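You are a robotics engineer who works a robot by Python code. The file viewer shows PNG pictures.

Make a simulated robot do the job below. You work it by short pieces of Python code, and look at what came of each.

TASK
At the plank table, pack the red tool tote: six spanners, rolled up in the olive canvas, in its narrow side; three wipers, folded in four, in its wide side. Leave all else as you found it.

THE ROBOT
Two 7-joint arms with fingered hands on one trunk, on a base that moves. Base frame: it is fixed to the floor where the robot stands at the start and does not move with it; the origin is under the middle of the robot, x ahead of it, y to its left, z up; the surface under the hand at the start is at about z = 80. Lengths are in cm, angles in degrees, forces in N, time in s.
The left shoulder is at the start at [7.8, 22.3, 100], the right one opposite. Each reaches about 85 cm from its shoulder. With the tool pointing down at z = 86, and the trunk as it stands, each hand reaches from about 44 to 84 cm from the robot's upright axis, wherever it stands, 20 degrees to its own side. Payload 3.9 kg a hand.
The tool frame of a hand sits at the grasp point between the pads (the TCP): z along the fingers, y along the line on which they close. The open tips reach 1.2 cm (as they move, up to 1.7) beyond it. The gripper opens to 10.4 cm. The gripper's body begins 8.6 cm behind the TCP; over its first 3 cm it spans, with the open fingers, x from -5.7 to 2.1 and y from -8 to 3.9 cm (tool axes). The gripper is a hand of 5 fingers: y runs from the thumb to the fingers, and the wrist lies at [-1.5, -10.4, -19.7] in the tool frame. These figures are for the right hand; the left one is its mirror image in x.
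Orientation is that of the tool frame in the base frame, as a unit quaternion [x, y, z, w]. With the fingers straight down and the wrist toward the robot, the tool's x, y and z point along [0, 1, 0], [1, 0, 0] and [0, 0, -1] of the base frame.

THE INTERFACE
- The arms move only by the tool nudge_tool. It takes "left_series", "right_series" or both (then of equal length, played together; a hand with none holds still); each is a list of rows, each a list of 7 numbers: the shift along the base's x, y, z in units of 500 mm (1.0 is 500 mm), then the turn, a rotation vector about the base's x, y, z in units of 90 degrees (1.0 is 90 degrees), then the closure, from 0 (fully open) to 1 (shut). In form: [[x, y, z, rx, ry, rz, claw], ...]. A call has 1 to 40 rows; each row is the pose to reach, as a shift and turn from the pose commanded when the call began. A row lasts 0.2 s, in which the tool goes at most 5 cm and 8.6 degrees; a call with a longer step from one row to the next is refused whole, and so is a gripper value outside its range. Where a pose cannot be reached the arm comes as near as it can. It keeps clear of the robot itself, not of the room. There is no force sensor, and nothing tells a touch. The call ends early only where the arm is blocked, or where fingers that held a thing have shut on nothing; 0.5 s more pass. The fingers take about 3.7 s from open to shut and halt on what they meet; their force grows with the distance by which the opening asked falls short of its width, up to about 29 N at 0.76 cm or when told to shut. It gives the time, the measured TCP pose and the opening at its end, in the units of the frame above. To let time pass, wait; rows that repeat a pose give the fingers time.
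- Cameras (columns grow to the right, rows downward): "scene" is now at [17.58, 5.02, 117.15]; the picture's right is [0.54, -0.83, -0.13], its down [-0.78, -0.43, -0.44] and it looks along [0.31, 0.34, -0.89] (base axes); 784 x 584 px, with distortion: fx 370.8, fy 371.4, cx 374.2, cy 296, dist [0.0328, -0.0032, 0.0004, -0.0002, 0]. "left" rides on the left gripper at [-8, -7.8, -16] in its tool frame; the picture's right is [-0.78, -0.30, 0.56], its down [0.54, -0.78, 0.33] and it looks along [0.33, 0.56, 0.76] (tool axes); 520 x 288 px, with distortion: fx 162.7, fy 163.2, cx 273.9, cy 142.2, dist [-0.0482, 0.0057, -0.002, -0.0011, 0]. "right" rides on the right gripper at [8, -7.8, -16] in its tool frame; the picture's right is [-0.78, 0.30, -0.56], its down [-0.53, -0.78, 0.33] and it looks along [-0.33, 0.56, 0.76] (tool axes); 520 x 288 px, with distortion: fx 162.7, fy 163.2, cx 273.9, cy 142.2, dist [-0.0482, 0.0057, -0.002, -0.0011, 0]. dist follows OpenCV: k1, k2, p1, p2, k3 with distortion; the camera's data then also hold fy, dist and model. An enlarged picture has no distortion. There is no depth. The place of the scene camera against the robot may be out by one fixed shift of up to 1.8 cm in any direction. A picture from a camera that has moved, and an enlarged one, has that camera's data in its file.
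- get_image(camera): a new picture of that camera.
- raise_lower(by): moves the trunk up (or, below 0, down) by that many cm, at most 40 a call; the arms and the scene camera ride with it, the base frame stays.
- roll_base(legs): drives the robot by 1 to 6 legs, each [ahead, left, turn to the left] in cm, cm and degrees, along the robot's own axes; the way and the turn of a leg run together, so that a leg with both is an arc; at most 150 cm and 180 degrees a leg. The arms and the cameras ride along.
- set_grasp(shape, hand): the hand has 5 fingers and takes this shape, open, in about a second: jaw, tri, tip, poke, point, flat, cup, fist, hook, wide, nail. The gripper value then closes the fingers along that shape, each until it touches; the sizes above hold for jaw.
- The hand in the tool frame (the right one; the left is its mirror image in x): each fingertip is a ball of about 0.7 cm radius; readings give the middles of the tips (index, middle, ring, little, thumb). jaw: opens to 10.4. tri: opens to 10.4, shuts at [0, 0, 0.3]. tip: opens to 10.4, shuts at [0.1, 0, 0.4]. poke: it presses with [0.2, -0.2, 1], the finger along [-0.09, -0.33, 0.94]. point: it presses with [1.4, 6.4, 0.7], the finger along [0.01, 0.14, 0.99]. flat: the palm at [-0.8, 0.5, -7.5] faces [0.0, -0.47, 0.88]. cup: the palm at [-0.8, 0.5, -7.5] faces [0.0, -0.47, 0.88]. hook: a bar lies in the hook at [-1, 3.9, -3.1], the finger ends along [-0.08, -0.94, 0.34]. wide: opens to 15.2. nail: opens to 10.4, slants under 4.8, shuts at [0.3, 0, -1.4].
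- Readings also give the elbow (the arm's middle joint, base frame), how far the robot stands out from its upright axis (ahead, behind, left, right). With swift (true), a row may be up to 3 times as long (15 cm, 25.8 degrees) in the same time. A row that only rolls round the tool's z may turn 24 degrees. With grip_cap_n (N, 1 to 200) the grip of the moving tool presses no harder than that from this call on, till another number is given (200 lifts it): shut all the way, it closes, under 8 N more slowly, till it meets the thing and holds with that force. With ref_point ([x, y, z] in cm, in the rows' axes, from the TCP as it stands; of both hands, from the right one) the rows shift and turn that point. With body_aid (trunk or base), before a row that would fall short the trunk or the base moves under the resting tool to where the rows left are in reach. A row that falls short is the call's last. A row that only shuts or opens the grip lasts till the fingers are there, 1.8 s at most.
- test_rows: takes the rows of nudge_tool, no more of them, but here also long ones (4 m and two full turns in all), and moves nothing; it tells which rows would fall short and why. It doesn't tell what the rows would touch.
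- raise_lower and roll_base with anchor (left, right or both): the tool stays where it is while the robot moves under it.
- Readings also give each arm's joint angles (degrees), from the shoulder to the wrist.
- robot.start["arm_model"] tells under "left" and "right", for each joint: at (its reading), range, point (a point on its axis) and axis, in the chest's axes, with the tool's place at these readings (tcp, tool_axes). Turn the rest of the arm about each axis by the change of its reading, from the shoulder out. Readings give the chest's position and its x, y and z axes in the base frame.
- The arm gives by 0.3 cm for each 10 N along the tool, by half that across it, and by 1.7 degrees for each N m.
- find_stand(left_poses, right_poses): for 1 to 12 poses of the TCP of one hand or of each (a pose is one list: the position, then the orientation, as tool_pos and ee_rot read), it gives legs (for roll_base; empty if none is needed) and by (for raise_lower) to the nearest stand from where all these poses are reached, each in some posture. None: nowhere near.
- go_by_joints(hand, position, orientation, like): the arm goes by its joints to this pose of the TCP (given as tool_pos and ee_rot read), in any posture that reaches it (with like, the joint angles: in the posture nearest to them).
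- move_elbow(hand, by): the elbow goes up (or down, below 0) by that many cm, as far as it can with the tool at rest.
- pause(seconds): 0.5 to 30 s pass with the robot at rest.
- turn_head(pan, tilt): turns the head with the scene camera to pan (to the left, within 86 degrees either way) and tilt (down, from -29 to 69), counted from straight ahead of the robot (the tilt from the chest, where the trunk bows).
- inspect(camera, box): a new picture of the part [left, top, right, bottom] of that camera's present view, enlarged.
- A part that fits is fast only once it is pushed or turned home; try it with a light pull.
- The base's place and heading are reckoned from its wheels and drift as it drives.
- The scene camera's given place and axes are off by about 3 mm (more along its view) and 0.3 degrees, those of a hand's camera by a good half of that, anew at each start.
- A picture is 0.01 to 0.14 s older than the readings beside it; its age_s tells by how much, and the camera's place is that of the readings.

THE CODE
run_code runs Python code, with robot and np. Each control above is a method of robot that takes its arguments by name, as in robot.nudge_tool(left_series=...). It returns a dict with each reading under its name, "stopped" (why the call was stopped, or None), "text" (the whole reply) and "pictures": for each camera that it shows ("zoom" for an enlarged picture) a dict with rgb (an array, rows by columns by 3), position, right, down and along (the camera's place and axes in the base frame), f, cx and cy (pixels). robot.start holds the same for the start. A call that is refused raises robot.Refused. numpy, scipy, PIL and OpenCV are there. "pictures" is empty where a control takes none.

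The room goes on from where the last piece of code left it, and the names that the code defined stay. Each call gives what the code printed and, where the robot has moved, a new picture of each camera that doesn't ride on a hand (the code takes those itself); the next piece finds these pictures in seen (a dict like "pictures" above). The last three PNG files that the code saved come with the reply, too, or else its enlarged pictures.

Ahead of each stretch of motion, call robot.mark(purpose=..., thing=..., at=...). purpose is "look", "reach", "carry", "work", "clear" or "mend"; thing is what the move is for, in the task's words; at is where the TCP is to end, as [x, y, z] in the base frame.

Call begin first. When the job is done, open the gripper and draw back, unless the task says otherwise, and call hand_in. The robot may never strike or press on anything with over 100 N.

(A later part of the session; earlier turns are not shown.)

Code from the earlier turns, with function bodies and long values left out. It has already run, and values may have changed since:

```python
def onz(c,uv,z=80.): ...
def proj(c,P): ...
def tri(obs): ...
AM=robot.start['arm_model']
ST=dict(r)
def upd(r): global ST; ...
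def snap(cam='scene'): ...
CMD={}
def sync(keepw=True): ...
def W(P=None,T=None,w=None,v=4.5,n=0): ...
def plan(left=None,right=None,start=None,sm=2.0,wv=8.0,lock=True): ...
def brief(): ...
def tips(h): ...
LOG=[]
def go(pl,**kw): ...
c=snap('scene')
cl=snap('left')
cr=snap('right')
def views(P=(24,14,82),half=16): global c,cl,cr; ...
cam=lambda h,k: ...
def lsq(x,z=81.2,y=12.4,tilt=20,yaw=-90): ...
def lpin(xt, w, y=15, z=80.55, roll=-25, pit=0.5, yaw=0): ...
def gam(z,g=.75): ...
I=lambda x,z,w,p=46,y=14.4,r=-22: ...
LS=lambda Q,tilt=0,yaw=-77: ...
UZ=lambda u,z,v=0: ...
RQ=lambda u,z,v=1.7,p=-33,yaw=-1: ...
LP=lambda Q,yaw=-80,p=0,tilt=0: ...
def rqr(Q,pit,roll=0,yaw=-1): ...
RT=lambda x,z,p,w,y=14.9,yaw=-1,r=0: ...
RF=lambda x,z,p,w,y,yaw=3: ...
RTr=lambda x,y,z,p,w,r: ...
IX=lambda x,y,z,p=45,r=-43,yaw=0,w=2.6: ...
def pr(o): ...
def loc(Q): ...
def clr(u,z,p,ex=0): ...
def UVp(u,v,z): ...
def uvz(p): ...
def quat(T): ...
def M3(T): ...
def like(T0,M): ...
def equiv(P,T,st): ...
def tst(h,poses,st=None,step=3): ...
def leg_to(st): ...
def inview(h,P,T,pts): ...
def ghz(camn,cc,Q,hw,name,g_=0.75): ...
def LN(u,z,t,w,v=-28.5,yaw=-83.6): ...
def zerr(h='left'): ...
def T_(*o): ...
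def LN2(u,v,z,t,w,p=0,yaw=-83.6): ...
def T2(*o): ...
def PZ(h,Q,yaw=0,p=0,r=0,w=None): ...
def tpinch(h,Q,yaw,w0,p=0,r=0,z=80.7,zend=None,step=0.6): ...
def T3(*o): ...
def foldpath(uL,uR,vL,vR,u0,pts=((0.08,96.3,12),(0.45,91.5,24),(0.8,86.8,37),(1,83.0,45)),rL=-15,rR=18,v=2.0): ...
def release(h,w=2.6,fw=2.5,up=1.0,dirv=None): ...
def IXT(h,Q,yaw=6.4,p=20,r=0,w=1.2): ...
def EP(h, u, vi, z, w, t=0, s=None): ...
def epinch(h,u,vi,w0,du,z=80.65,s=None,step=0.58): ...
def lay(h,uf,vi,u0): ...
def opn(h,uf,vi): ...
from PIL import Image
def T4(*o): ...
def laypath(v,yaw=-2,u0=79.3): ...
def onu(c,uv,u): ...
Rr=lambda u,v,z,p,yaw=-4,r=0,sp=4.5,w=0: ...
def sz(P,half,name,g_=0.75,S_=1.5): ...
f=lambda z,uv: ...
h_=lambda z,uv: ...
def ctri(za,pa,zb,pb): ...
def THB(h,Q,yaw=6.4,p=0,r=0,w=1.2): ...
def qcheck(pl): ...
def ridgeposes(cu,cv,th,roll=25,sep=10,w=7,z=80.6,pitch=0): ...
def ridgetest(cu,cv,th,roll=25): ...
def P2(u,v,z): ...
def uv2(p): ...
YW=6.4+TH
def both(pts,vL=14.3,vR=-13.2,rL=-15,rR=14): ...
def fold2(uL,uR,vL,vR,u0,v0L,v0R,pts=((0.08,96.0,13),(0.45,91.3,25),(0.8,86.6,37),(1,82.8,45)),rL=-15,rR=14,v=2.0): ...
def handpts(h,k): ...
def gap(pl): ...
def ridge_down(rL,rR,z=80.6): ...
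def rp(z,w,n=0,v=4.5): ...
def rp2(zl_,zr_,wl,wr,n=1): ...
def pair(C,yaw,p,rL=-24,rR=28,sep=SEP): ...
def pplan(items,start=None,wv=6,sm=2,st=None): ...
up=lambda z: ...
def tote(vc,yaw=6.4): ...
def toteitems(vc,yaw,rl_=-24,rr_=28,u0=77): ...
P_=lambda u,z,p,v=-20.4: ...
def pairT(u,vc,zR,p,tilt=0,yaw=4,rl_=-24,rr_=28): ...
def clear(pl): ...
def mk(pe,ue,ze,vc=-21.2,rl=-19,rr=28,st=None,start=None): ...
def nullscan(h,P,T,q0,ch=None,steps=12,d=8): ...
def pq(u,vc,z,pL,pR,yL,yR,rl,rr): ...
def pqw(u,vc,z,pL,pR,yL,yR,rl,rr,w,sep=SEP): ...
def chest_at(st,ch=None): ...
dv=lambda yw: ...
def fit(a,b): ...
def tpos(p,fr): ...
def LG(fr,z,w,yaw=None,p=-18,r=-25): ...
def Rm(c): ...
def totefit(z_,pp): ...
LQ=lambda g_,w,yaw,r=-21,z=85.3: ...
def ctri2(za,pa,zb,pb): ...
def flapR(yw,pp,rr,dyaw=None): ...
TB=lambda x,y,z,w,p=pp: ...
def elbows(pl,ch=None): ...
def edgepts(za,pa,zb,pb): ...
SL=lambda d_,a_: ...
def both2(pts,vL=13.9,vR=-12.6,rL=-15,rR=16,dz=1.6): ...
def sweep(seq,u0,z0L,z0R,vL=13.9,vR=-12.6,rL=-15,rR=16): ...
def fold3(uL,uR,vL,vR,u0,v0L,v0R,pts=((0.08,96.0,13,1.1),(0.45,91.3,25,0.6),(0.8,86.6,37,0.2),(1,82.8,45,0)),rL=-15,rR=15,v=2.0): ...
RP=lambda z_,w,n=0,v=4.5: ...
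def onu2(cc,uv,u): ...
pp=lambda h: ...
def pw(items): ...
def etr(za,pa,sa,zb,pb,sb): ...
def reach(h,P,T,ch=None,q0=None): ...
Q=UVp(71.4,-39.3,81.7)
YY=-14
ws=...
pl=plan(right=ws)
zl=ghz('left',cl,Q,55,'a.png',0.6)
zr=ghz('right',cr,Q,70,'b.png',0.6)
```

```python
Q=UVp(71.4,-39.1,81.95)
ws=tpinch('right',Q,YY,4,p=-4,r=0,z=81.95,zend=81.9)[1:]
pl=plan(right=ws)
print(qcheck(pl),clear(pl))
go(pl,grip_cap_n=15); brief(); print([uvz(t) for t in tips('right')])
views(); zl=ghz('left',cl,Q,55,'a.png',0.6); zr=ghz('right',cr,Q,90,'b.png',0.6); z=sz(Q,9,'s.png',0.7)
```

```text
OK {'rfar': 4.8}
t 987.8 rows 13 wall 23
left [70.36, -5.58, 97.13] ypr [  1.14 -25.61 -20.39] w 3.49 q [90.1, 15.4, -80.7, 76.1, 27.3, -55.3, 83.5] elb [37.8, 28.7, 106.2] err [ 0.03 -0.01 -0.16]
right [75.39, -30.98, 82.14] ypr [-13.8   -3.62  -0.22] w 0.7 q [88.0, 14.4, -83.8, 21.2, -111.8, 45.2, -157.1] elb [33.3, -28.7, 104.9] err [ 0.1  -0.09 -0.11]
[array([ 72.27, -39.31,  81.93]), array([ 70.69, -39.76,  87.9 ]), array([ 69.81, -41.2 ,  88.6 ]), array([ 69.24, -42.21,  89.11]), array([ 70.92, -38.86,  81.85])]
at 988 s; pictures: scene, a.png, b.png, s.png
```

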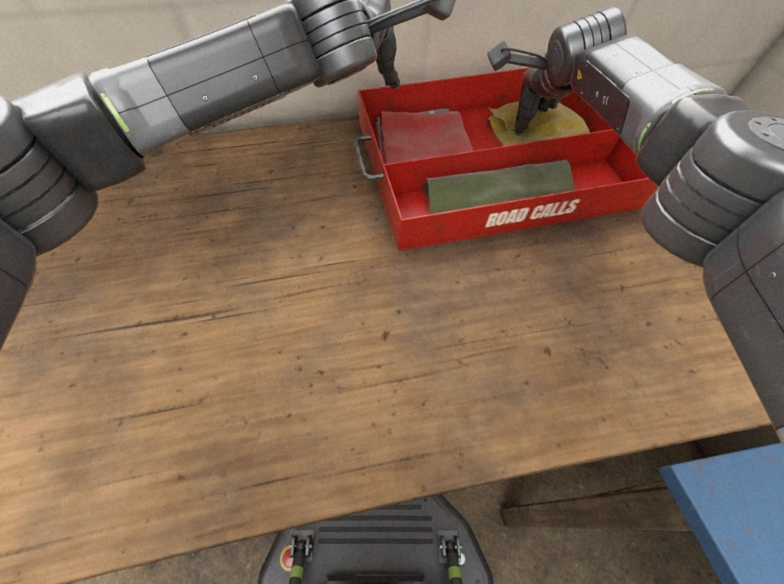

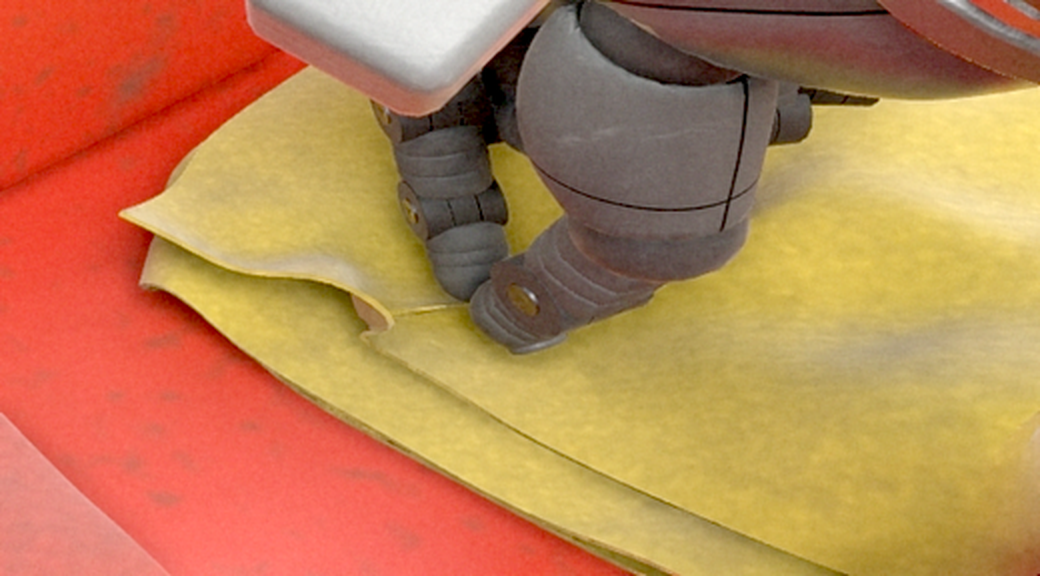

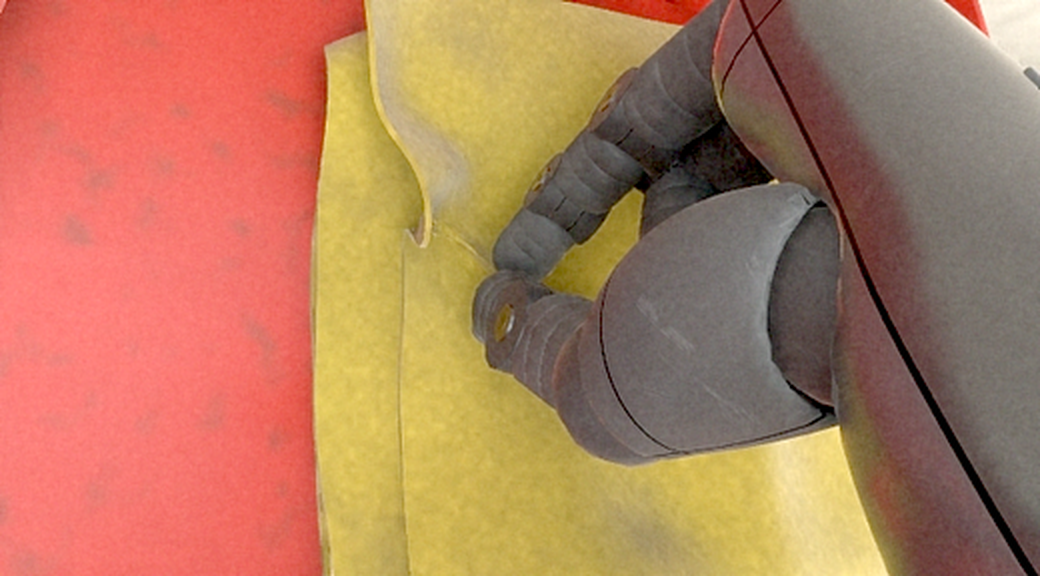

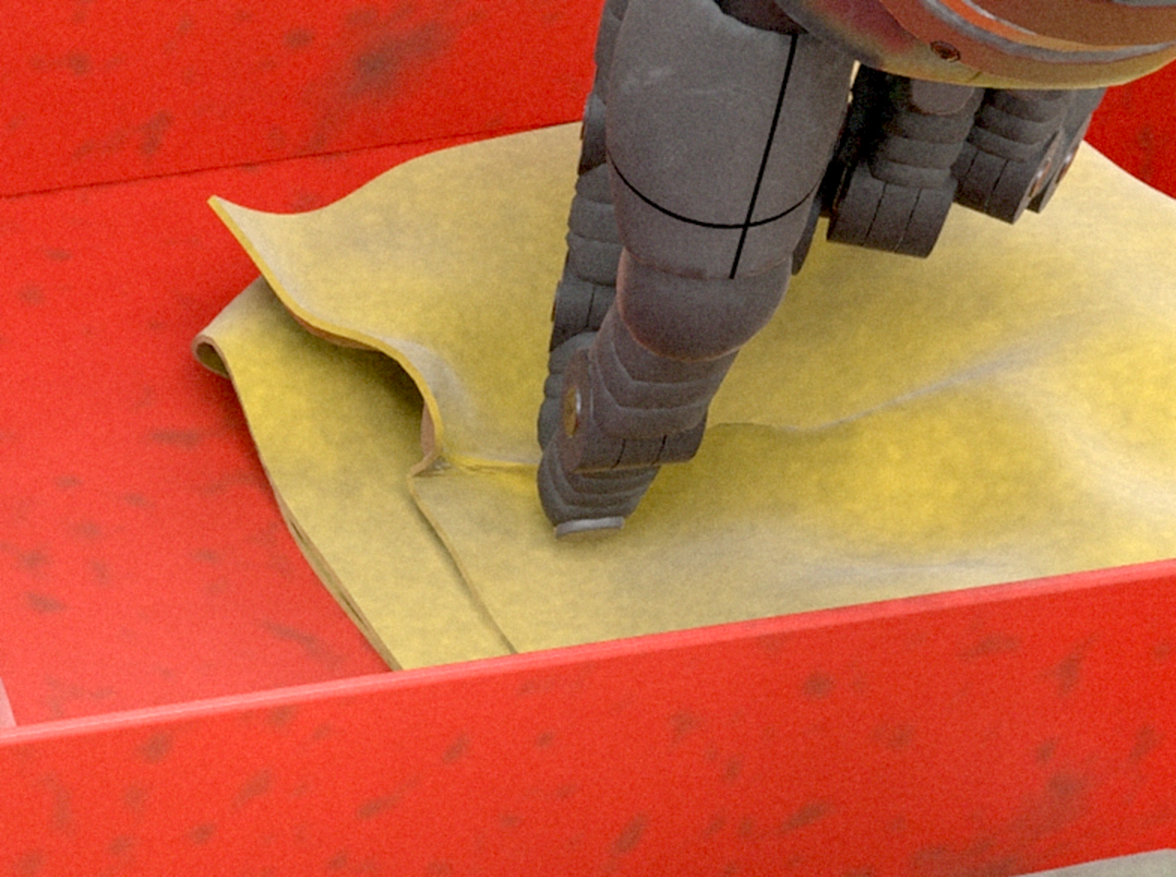

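```python
import collections
vals=[(round(l[2],2),round(float(np.linalg.norm(np.array(l[3])[0]-np.array(l[3])[4])),2)) for l in LOG if l[0]=='right' and l[1]=='tip' and l[2]<1.3]
print(collections.Counter(vals).most_common(30))
print(ST['text'])
for nm,o in dict(tip=[h_(zl,(119,214)),f(z,(209,200))],notch=[h_(zl,(364,335)),f(z,(410,478)),h_(zr,(405,232))]).items():
    P,e=tri(o); print(nm,uvz(P),np.round(e,2))
E=etr(zr,[(369,20),(376,90),(400,145),(422,180),(428,225)],2,zl,[(119,214),(160,235),(215,263),(270,275),(320,280),(360,295),(388,320)],2)
```

```text
[((0.68, 1.53), 14), ((0.3, 1.49), 6), ((0.0, 1.29), 4), ((0.0, 1.59), 4), ((0.0, 1.4), 4), ((0.0, 1.61), 3), ((1.09, 1.47), 3), ((0.7, 1.47), 2), ((0.94, 1.24), 2), ((0.79, 1.54), 2), ((0.78, 1.54), 2), ((0.0, 1.51), 2), ((0.0, 1.49), 2), ((1.09, 1.49), 2), ((1.03, 1.47), 1), ((0.89, 1.42), 1), ((0.89, 1.41), 1), ((0.89, 1.44), 1), ((0.92, 1.4), 1), ((0.72, 1.47), 1), ((1.12, 2.75), 1), ((1.14, 2.65), 1), ((0.97, 1.32), 1), ((0.96, 1.24), 1), ((1.06, 1.54), 1), ((0.0, 1.25), 1), ((0.0, 1.58), 1), ((0.76, 1.63), 1), ((0.0, 1.46), 1), ((0.0, 1.45), 1)]
t: 987.8
left_tool_pos: [70.36, -5.58, 97.13]
left_ee_rot: [0.7, 0.658, 0.035, 0.276]
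left_grip_width: 3.49
left_shape: tip
left_fingertips: [[-0.1, 2.48, 0.37], [0.91, -0.35, -4.68], [2.46, -0.73, -5.53], [3.69, -0.78, -6.2], [-0.03, -2.54, 0.27]]
left_joint angles: [90.1, 15.4, -80.7, 76.1, 27.3, -55.3, 83.5]
left_elbow: [37.8, 28.7, 106.2]
right_tool_pos: [75.39, -30.98, 82.14]
right_ee_rot: [0.787, 0.617, 0.018, 0.026]
right_grip_width: 0.7
right_shape: tip
right_fingertips: [[0.17, 0.78, 0.26], [-0.83, -0.17, -5.78], [-2.48, -0.45, -6.49], [-3.63, -0.61, -7.01], [0.12, -0.64, 0.25]]
right_joint angles: [88.0, 14.4, -83.8, 21.2, -111.8, 45.2, -157.1]
right_elbow: [33.3, -28.7, 104.9]
right joints allow a turn about the tool's z of: [10.0, 0.0]
trunk travel left (down, up): [-21.4, 17.7]
robot x, y, heading: [-0.52, 2.7, -4.5]
stands out: [82.0, 41.0, 36.0, 34.0]
chest position: [0.09, 2.42, 109.86]
chest axes: [[0.9903, -0.0773, -0.1155], [0.0779, 0.997, 0.0008], [0.1151, -0.0098, 0.9933]]
head pan, tilt: [0.1, 52.0]
tip [ 76.52 -34.34  83.3 ] [0.04 0.04]
notch [ 72.45 -36.79  80.97] [0.06 0.02 0.04]
(369, 20) [ 76.36 -34.99  82.49] 0.0
(376, 90) [ 74.96 -35.39  82.17] 0.0
(400, 145) [ 73.85 -35.99  82.19] 0.0
(422, 180) [ 73.21 -36.54  82.16] 0.0
(428, 225) [ 72.39 -36.88  81.85] 0.0
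at 988 s; pictures: none, as the robot has not moved
```

```python
ws=[W(*PZ('right',UVp(71,-39.3,85),YY,-8,0,0),v=1.3),W(*PZ('right',UVp(69.5,-40,92),YY,-18,0,0),v=2.2),W(*PZ('right',UVp(68.5,-40.5,99),YY+2,-27,0,0),v=2.6)]
pl=plan(right=ws)
print(qcheck(pl),elbows(pl),clear(pl))
robot.mark(purpose='mend',thing='yellow wiper',at=list(map(float,UVp(68.5,-40.5,99))))
go(pl); brief()
Q=UVp(68.5,-40.5,92)
views(); zl=ghz('left',cl,Q,90,'a.png',0.6); z=sz(Q,16,'s.png',0.7)
```

```text
OK {'right': ([33.0, -30.0, 105.0], [98, 41, -88, 73, -139, 48, -122], np.float64(0.0))} {}
t 991.0 rows 11 wall 15
left [70.41, -5.58, 97.1] ypr [  1.12 -25.96 -20.4 ] w 3.49 q [89.9, 15.5, -80.7, 76.1, 26.6, -55.0, 83.8] elb [37.8, 28.8, 106.1] err [ 0.08 -0.01 -0.19]
right [72.55, -32.59, 99.23] ypr [-11.82 -26.46  -0.05] w 0.7 q [98.3, 41.1, -87.6, 72.3, -138.7, 48.1, -123.1] elb [26.3, -42.0, 110.4] err [ 0.12 -0.01 -0.08]
at 992 s; pictures: scene, h.png, a.png, s.png
```

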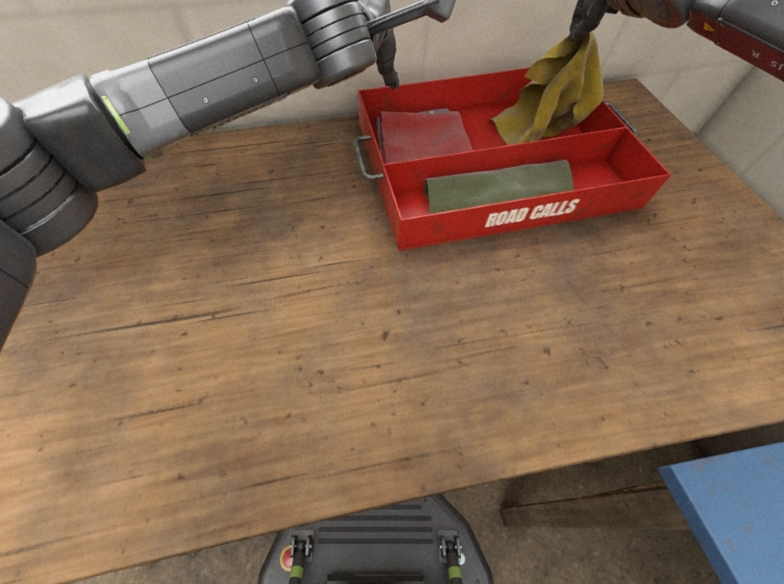

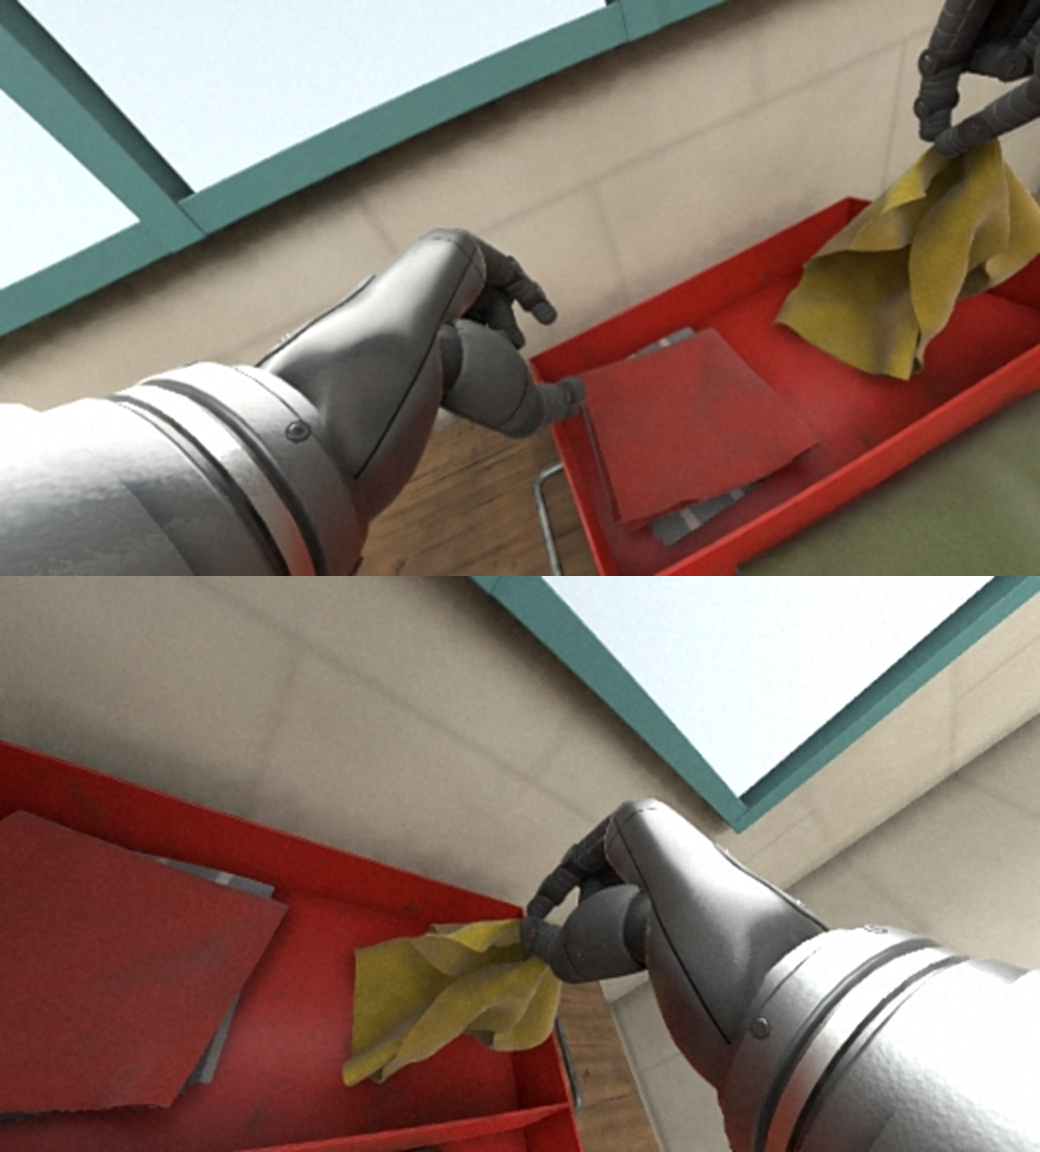

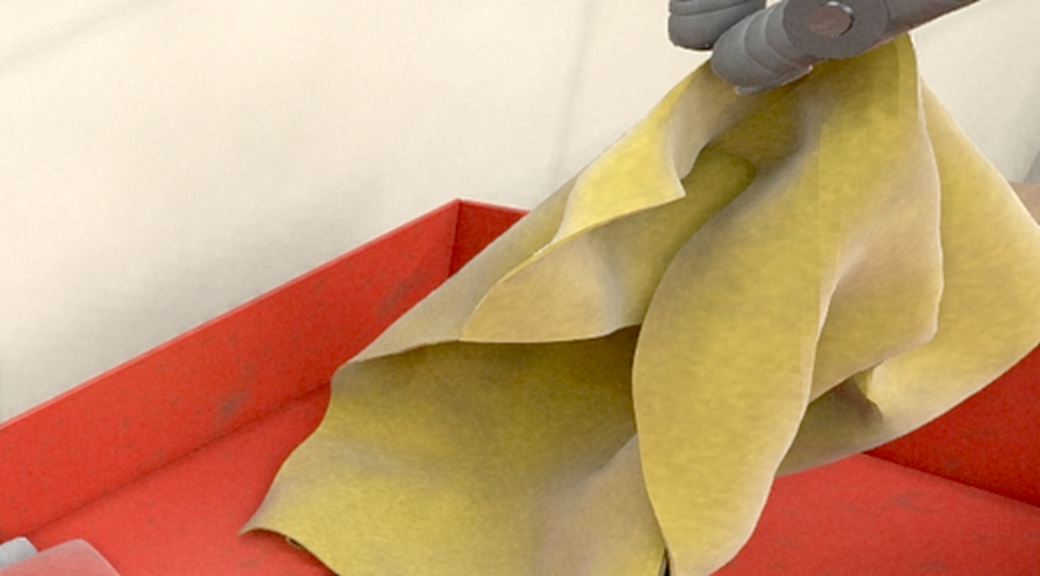

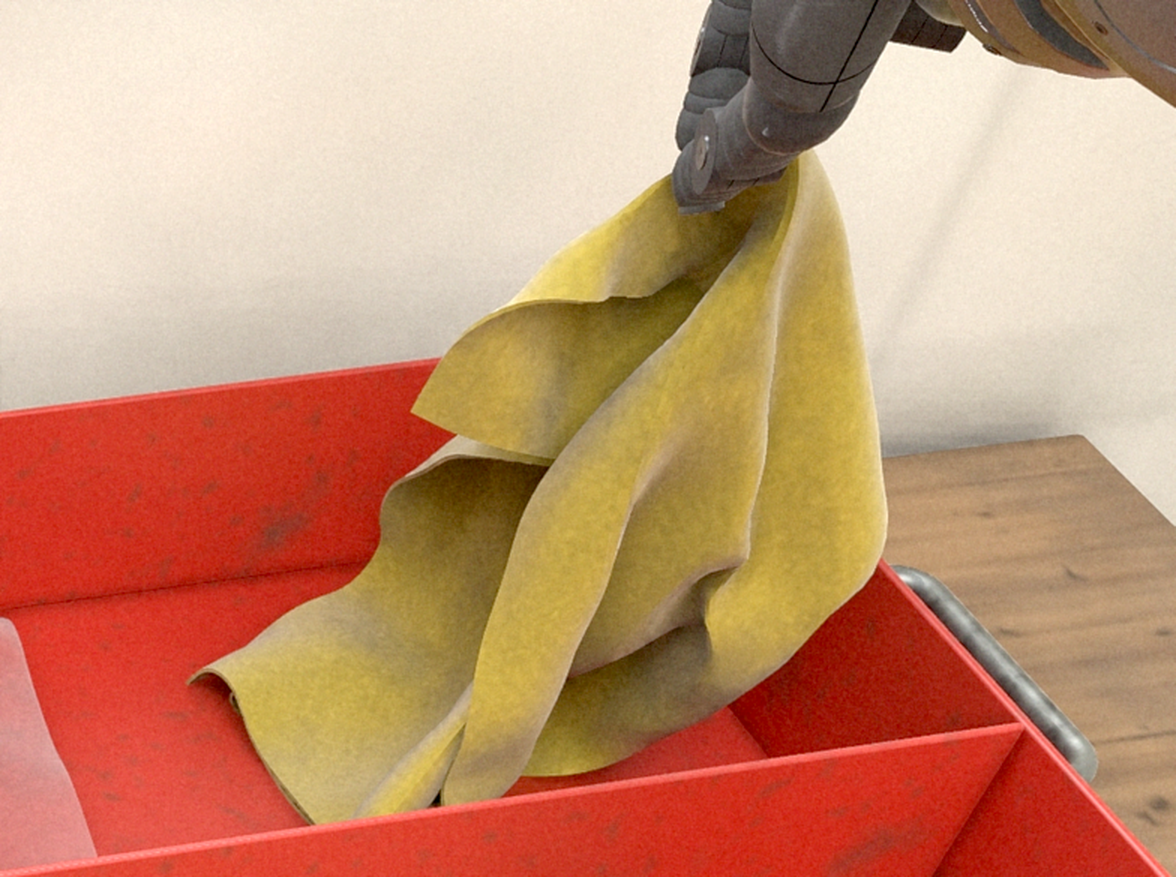

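```python
robot.mark(purpose='mend',thing='yellow wiper',at=list(map(float,UVp(55,-12,127))))
r=upd(robot.raise_lower(by=7)); print(r['stopped'])
wl=CMD['left'][2]; sync(); CMD['right'][2]=0; CMD['left'][2]=3.6
brief()
STW=(-1.72,5.4,15.9)
def eq(h,Q,yaw,p,r,w):
    P,T,_=PZ(h,Q,yaw,p,r,w); P,T=equiv(P,T,STW); return P,T,w
R=[W(*PZ('right',UVp(68,-41,116),-10,-36,3,0),v=3.2),W(*PZ('right',UVp(65.5,-39.5,126.5),-8,-42,6,0),v=3.2),W(*PZ('right',UVp(60,-27,128),-4,-42,10,0),v=3.2),W(*eq('right',P2(10,-8,128),YW,-42,12,0),v=3.0)]
L=[W(*PZ('left',UVp(62,-5,108),0,-28,-24,3.6),v=3.5),W(*eq('left',P2(9,15,114),YW,-30,-35,3.6),v=3.5)]
pl=plan(left=L,right=R,lock=False)
print(len(pl['left']),min(gap(pl)),qcheck(pl),elbows(pl),clear(pl))
```

```text
None
left [70.5, -5.58, 103.93] ypr [  0.87 -25.93 -20.44] w 3.49 q [65.1, 1.8, -41.2, 69.6, 9.4, -59.1, 51.9] elb [33.1, 22.0, 103.2] err [0. 0. 0.]
right [72.65, -32.64, 106.06] ypr [-11.85 -26.97   0.  ] w 0.7 q [92.3, 37.5, -85.2, 65.3, -138.6, 45.6, -126.5] elb [25.7, -40.3, 117.0] err [0. 0. 0.]
19 9.8 OK {'left': ([30.0, 34.0, 99.0], [47, 41, -13, 113, 55, -64, 39], np.float64(0.0)), 'right': ([26.0, -41.0, 117.0], [110, 31, -76, 107, -142, 75, -102], np.float64(0.0))} {}
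at 993 s; pictures: scene
```

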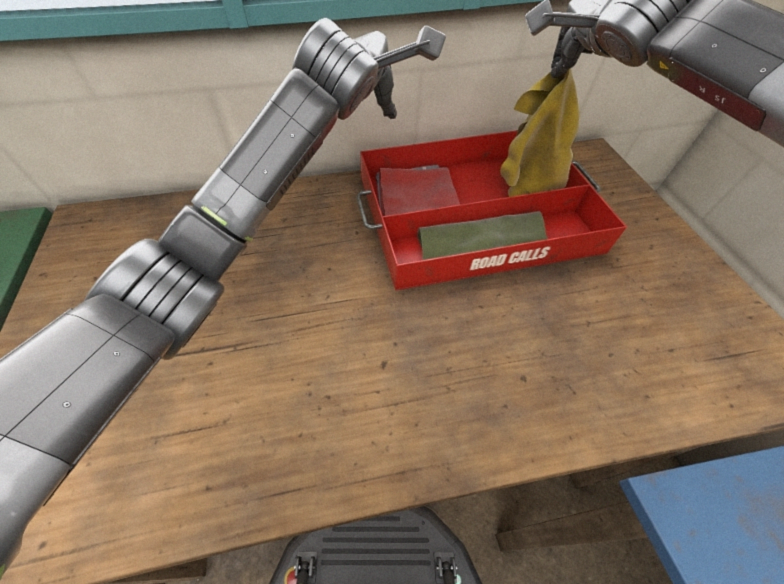

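```python
go(pl); brief()
c=snap('scene'); Image.fromarray(c['rgb']).save('c0.png')
z=sz(UVp(62,-20,95),32,'s.png',0.7)
```

```text
STOPPED stopped in row 19 (right hand): the held thing left the tool; the commanded pose is now the measured one t: 999.2
left_tool_pos: [56.3, 17.49, 114.45]
left_ee_rot: [0.725, 0.572, -0.046, 0.381]
left_grip_width: 3.49
left_shape: tip
left_fingertips: [[-0.1, 2.48, 0.37], [0.91, -0.35, -4.68], [2.46, -0.73, -5.53], [3.69, -0.78, -6.2], [-0.03, -2.54, 0.27]]
left_joint angles: [47.8, 42.3, -14.8, 113.6, 55.4, -62.9, 40.8]
left_elbow: [23.9, 44.8, 101.0]
right_tool_pos: [55.63, -5.77, 128.43]
right_ee_rot: [0.657, 0.66, 0.31, 0.193]
right_grip_width: 0.0
right_shape: tip
right_fingertips: [[0.09, 0.63, 0.41], [-0.88, -0.34, -4.84], [-2.47, -0.66, -5.67], [-3.72, -0.9, -6.3], [-0.01, -0.39, 0.33]]
right_joint angles: [109.7, 31.1, -75.1, 106.8, -141.7, 75.9, -102.5]
right_elbow: [26.3, -37.2, 126.0]
left joints allow a turn about the tool's z of: [190.0, -140.0]
right joints allow a turn about the tool's z of: [300.0, -50.0]
trunk travel left (down, up): [-28.5, 10.7]
robot x, y, heading: [-0.52, 2.7, -4.5]
stands out: [59.0, 38.0, 52.0, 44.0]
chest position: [-2.1, 2.77, 116.98]
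chest axes: [[0.996, -0.0779, -0.0441], [0.0779, 0.997, -0.0008], [0.044, -0.0027, 0.999]]
head pan, tilt: [0.1, 52.0]
stopped in row 19 (right hand): the held thing left the tool; the commanded pose is now the measured one
Traceback (most recent call last):
  File "code524", line 1, in <module>
    go(pl); brief()
    ~~^^^^
  File "code13", line 65, in go
    print('STOPPED',r['stopped'],r['text']);sync();raise RuntimeError('stopped')
                                                   ^^^^^^^^^^^^^^^^^^^^^^^^^^^^^
RuntimeError: stopped
at 999 s; pictures: scene
```

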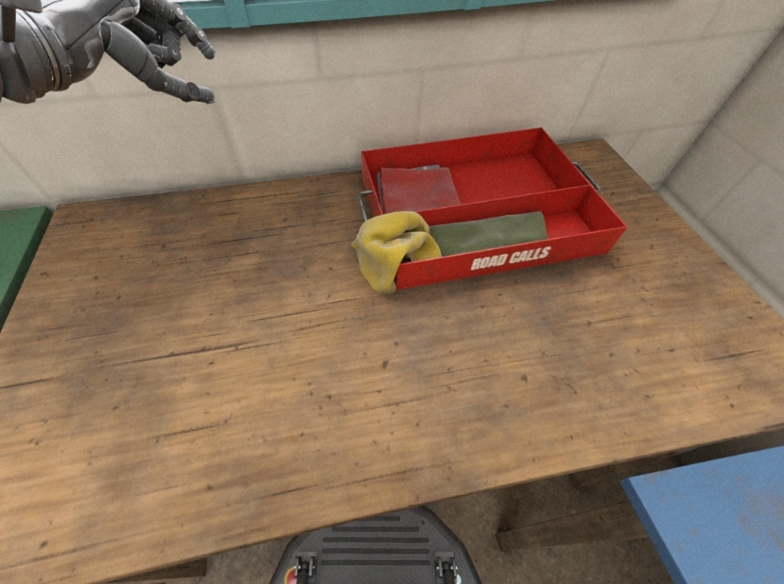

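```python
CMD['right'][2]=0; CMD['left'][2]=3.6
Y0=UVp(53,-11,86)
views(); z=sz(Y0,15,'s.png',0.7)
print(proj(cl,Y0),proj(cr,Y0))
```

```text
[393.06 249.19] [159.06 352.19]
at 999 s; pictures: h.png, s.png
```

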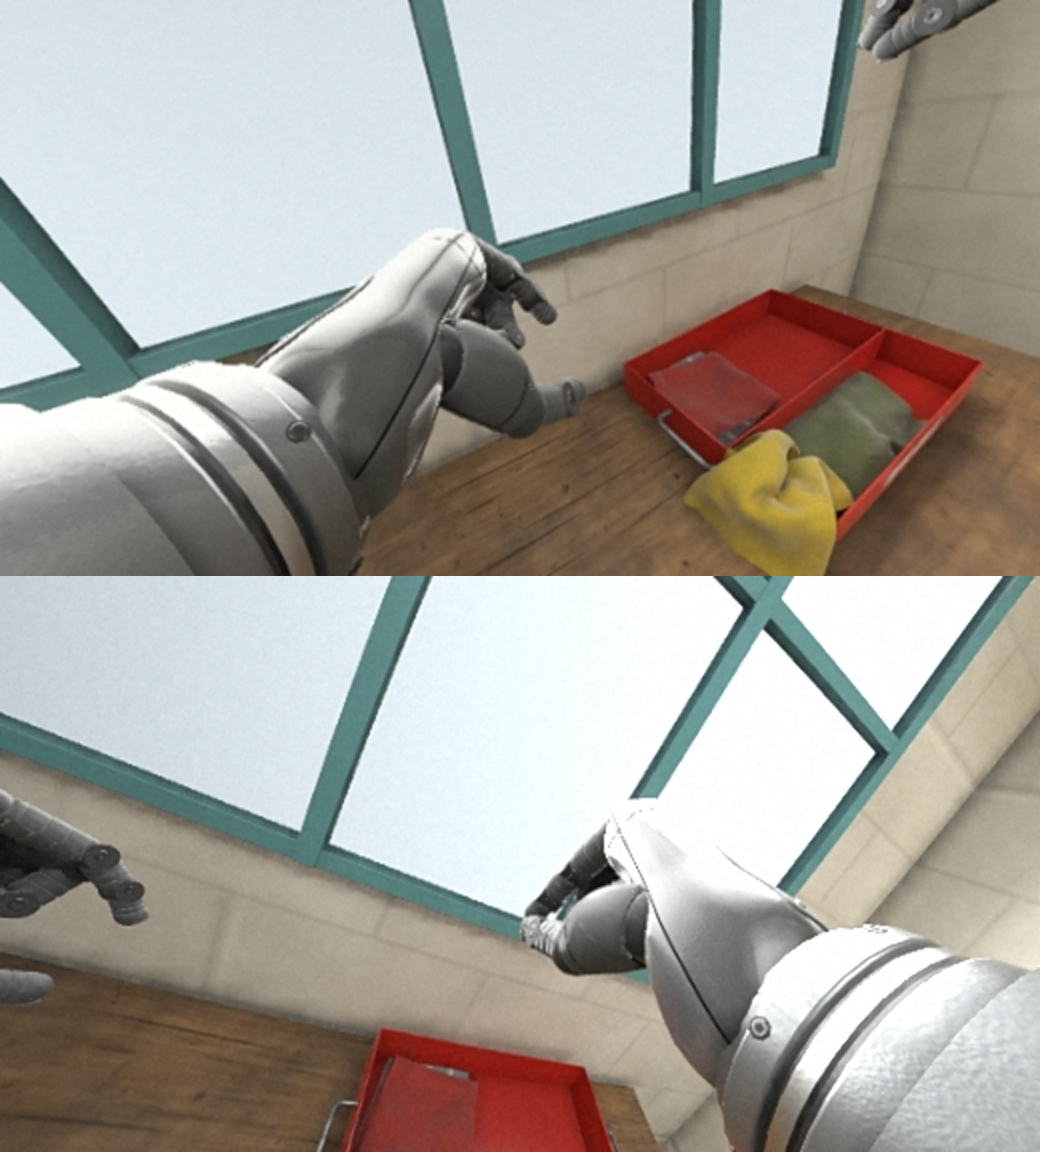

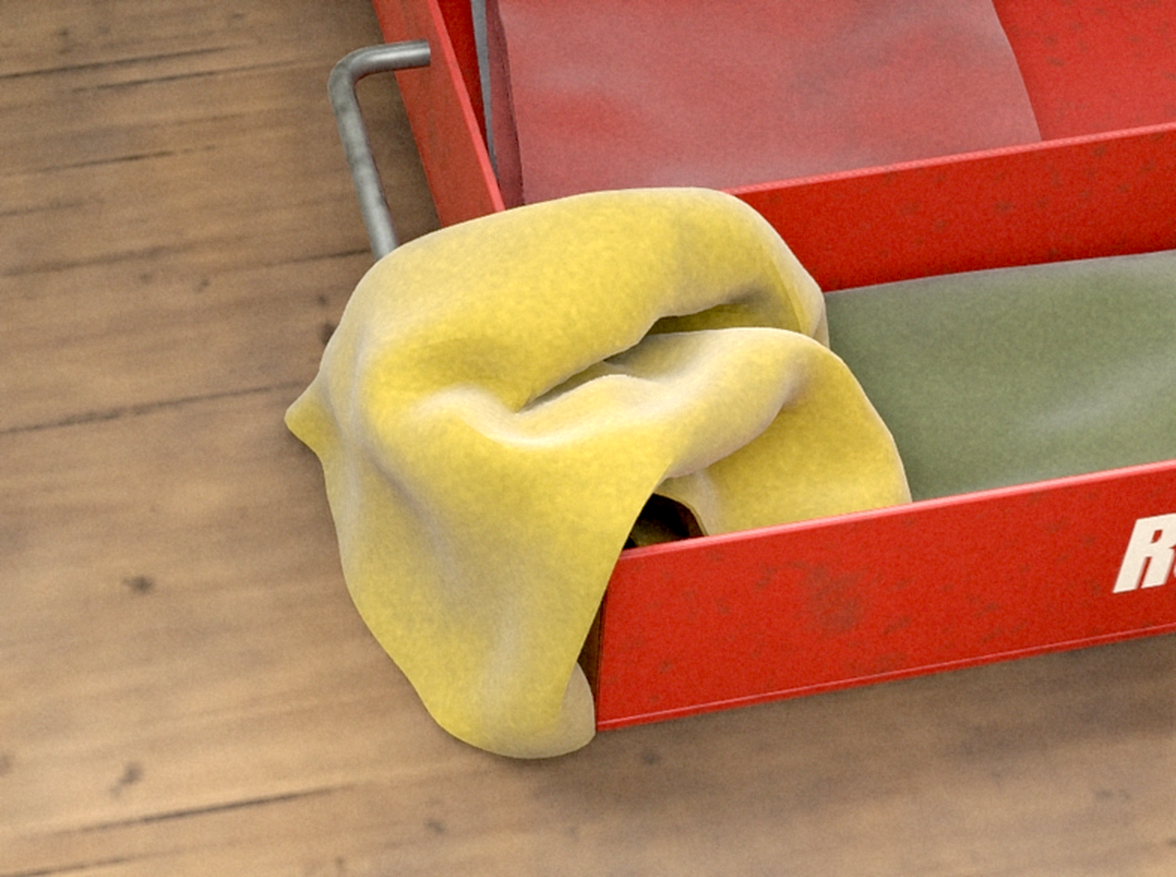

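```python
zl=ghz('left',cl,Y0,65,'a.png',0.6); z2=sz(UVp(49,-11,84),8,'b.png',0.6); z=sz(Y0,15,'s.png',0.7)
```

```text
at 999 s; pictures: a.png, b.png, s.png
```

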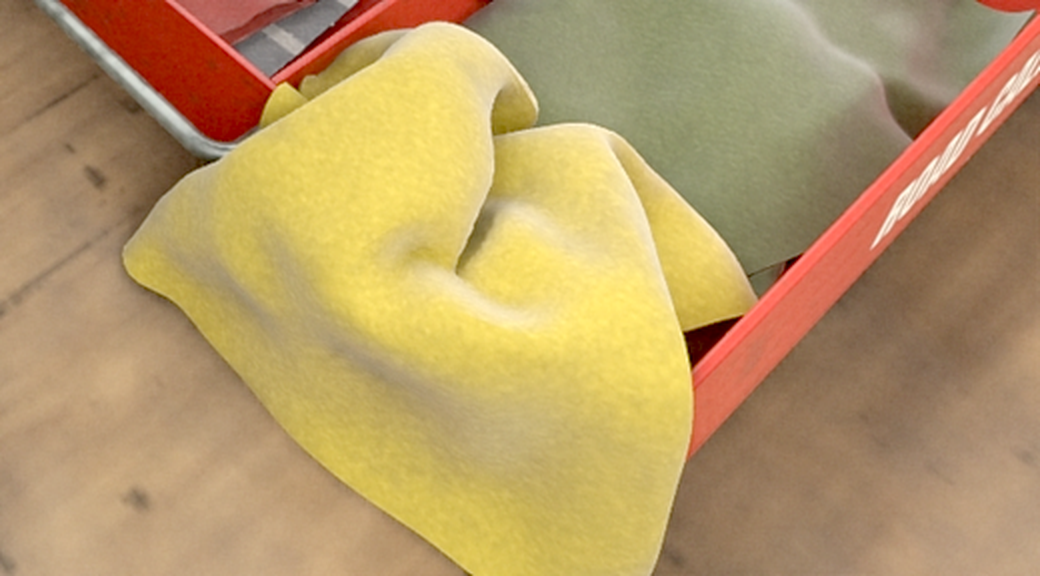

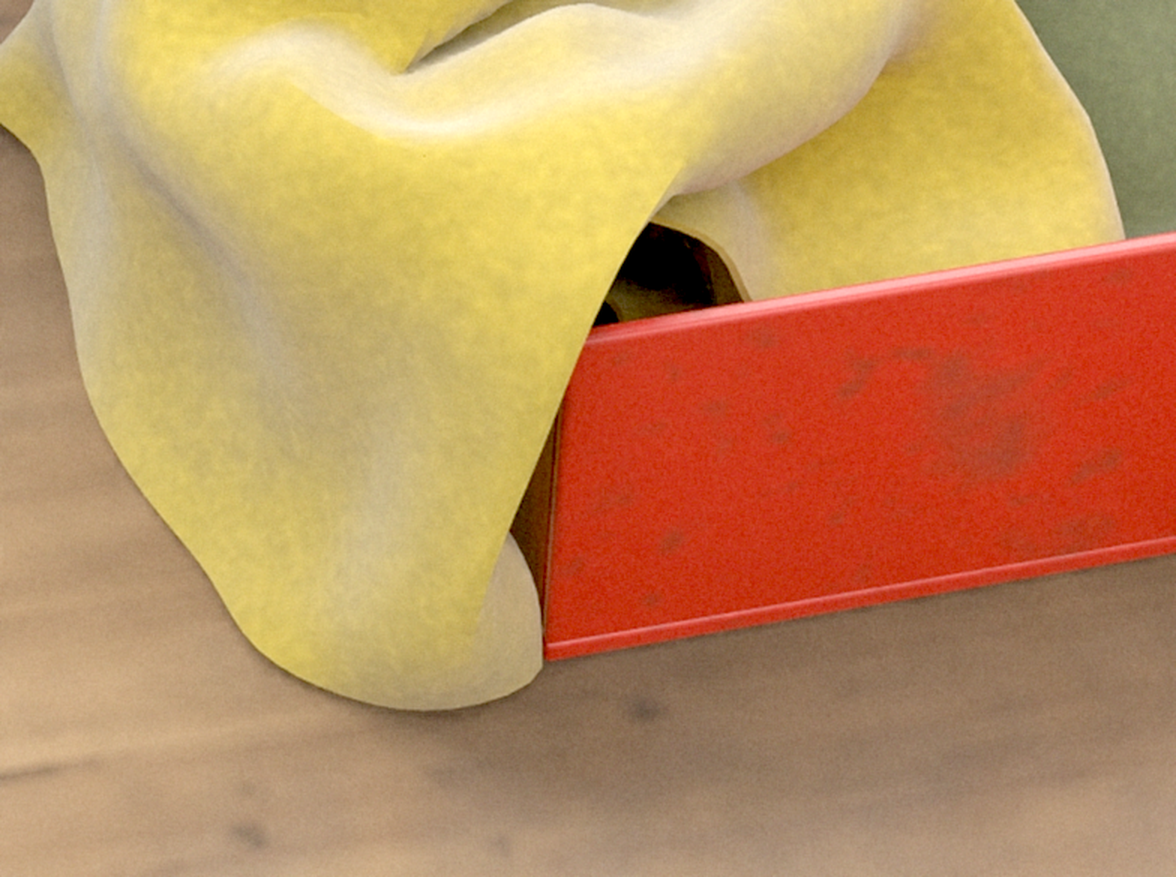

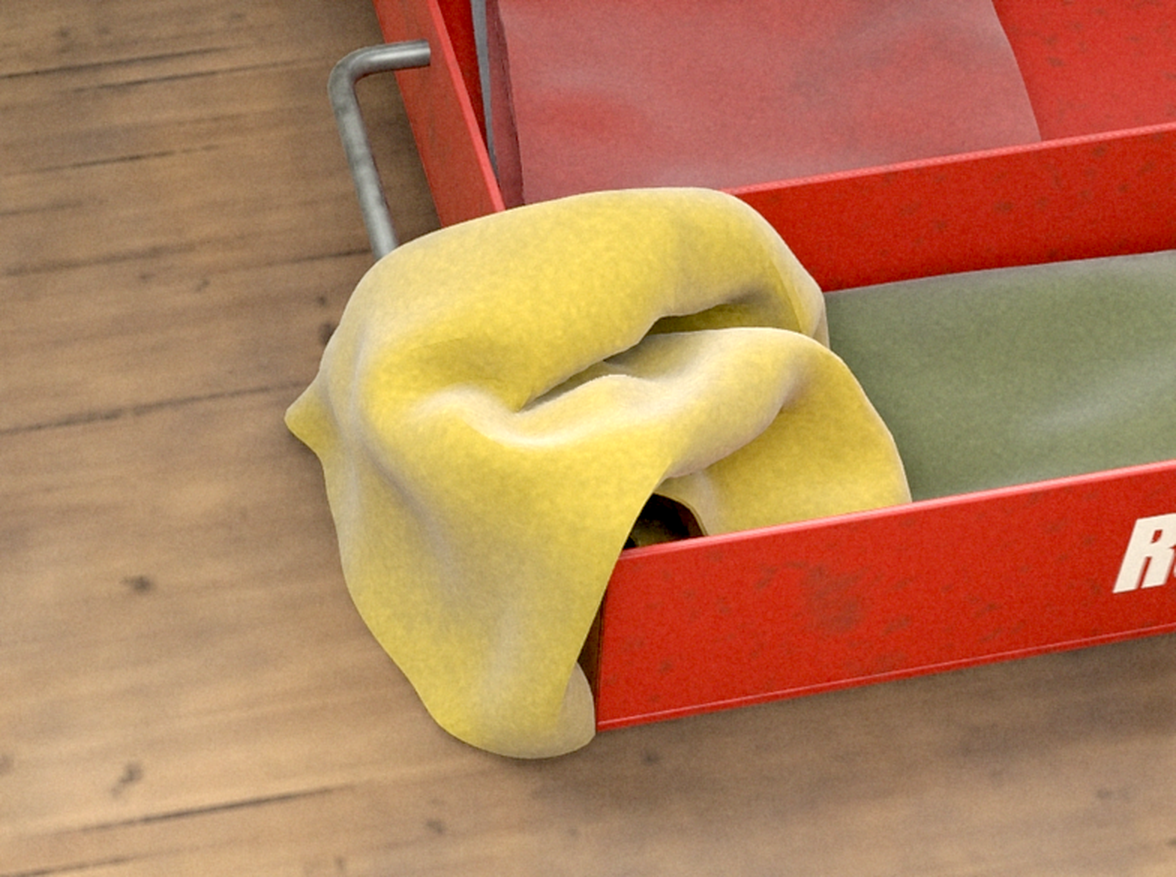

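```python
for nm,o in dict(crease=[h_(zl,(458,272)),f(z,(520,410))],b2end=[h_(zl,(610,135)),f(z,(805,350))],b1end=[h_(zl,(470,32)),f(z,(740,205))],ltip=[h_(zl,(123,260)),f(z,(287,418))],hl=[h_(zl,(512,210)),f(z,(615,378))],dimple=[h_(zl,(410,250)),f(z,(440,365))]).items():
    P,e=tri(o); print(nm,uvz(P),np.round(e,2))
print('sil near'); etr(z,[(585,640),(620,555),(665,478),(730,455),(780,410)],1.5,zl,[(655,570),(685,470),(693,400),(680,330),(650,240),(625,175),(608,135)],2)
print('sil far'); etr(z,[(340,320),(400,245),(500,210),(600,192),(700,188)],1.5,zl,[(123,260),(160,200),(215,162),(290,115),(360,70),(420,25),(460,24)],2);
```

```text
crease [53.2  -9.17 87.41] [0. 0.]
b2end [ 53.21 -16.46  88.19] [0.07 0.07]
b1end [ 57.21 -15.66  89.44] [0.02 0.02]
ltip [61.14 -4.23 80.06] [0.17 0.17]
hl [ 53.27 -11.63  88.12] [0.11 0.11]
dimple [53.68 -7.34 89.06] [0.18 0.18]
sil near
(585, 640) [47.53 -9.65 85.1 ] 0.0
(620, 555) [ 48.08 -10.53  87.46] 0.0
(665, 478) [ 49.23 -11.83  88.66] 0.01
(730, 455) [ 50.47 -13.82  87.71] 0.01
(780, 410) [ 51.89 -15.49  87.5 ] 0.0
sil far
(340, 320) [60.49 -5.72 84.13] 0.01
(400, 245) [58.73 -7.14 88.23] 0.01
(500, 210) [58.11 -9.62 89.53] 0.0
(600, 192) [ 57.98 -12.18  89.82] 0.0
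(700, 188) [ 58.04 -14.83  89.44] 0.0
at 999 s; pictures: none, as the robot has not moved
```

```python
Q=UVp(56.6,-13.0,88.0)
L=[W(*PZ('left',UVp(55.5,-9,99),2,-12,-14,5.2),v=3.8),W(*PZ('left',Q+up(4),2,-4,-8,5.2),v=2.4)]
R=[W(*PZ('right',UVp(50,-30,118),-6,-35,25,3.5),v=4),W(*PZ('right',UVp(47,-33,104),-6,-25,30,3.5),v=4)]
pl=plan(left=L,right=R,lock=False)
print(len(pl['left']),gap(pl),qcheck(pl),elbows(pl),clear(pl))
```

```text
13 [17.6, 17.3, 17.0, 16.7, 16.6, 16.5, 16.6, 15.4, 13.9, 13.0, 12.5, 12.2, 12.1] OK {'left': ([30.0, 34.0, 100.0], [60, 2, -53, 81, 15, -87, 61], np.float64(0.0)), 'right': ([6.0, -52.0, 115.0], [80, 77, -80, 115, -125, 25, -116], np.float64(0.0))} {'lleft': 4.8}
at 999 s; pictures: scene
```

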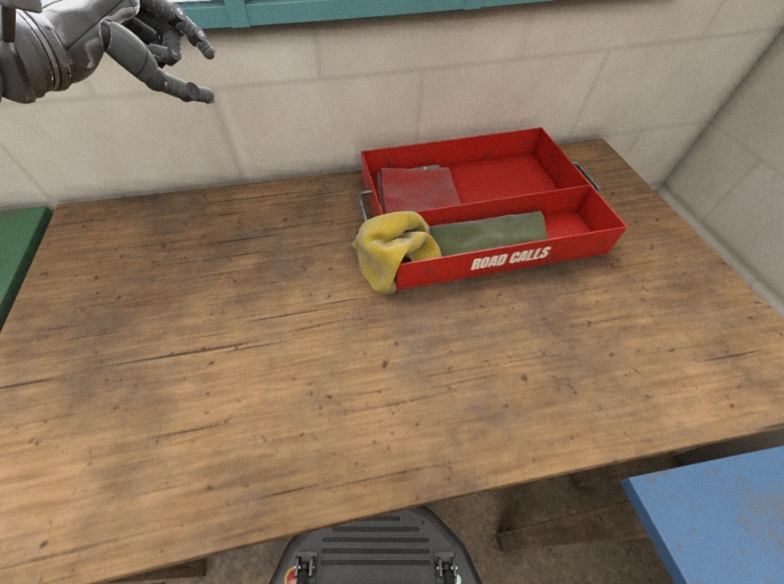

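```python
robot.mark(purpose='mend',thing='yellow wiper',at=list(map(float,Q)))
go(pl); brief(); print([uvz(t) for t in tips('left')])
views(); zl=ghz('left',cl,Q,80,'a.png',0.6); zr=ghz('right',cr,Q,70,'b.png',0.6)
```

```text
t 1002.4 rows 13 wall 5
left [57.63, -6.75, 92.35] ypr [ 2.   -4.25 -7.87] w 5.1 q [59.6, 1.7, -53.0, 80.9, 14.5, -87.4, 61.3] elb [31.5, 21.8, 100.1] err [-0.04 -0.19  0.  ]
right [50.18, -27.93, 104.27] ypr [ -6.09 -25.16  30.1 ] w 3.52 q [78.0, 77.7, -77.7, 115.8, -125.1, 25.4, -116.6] elb [6.2, -52.0, 115.1] err [-0.06 -0.21 -0.  ]
[array([ 59.84, -13.4 ,  92.16]), array([ 55.96, -11.54,  96.82]), array([55.66, -9.86, 97.42]), array([55.67, -8.55, 97.91]), array([ 53.09, -12.86,  91.77])]
at 1002 s; pictures: scene, h.png, a.png, b.png
```

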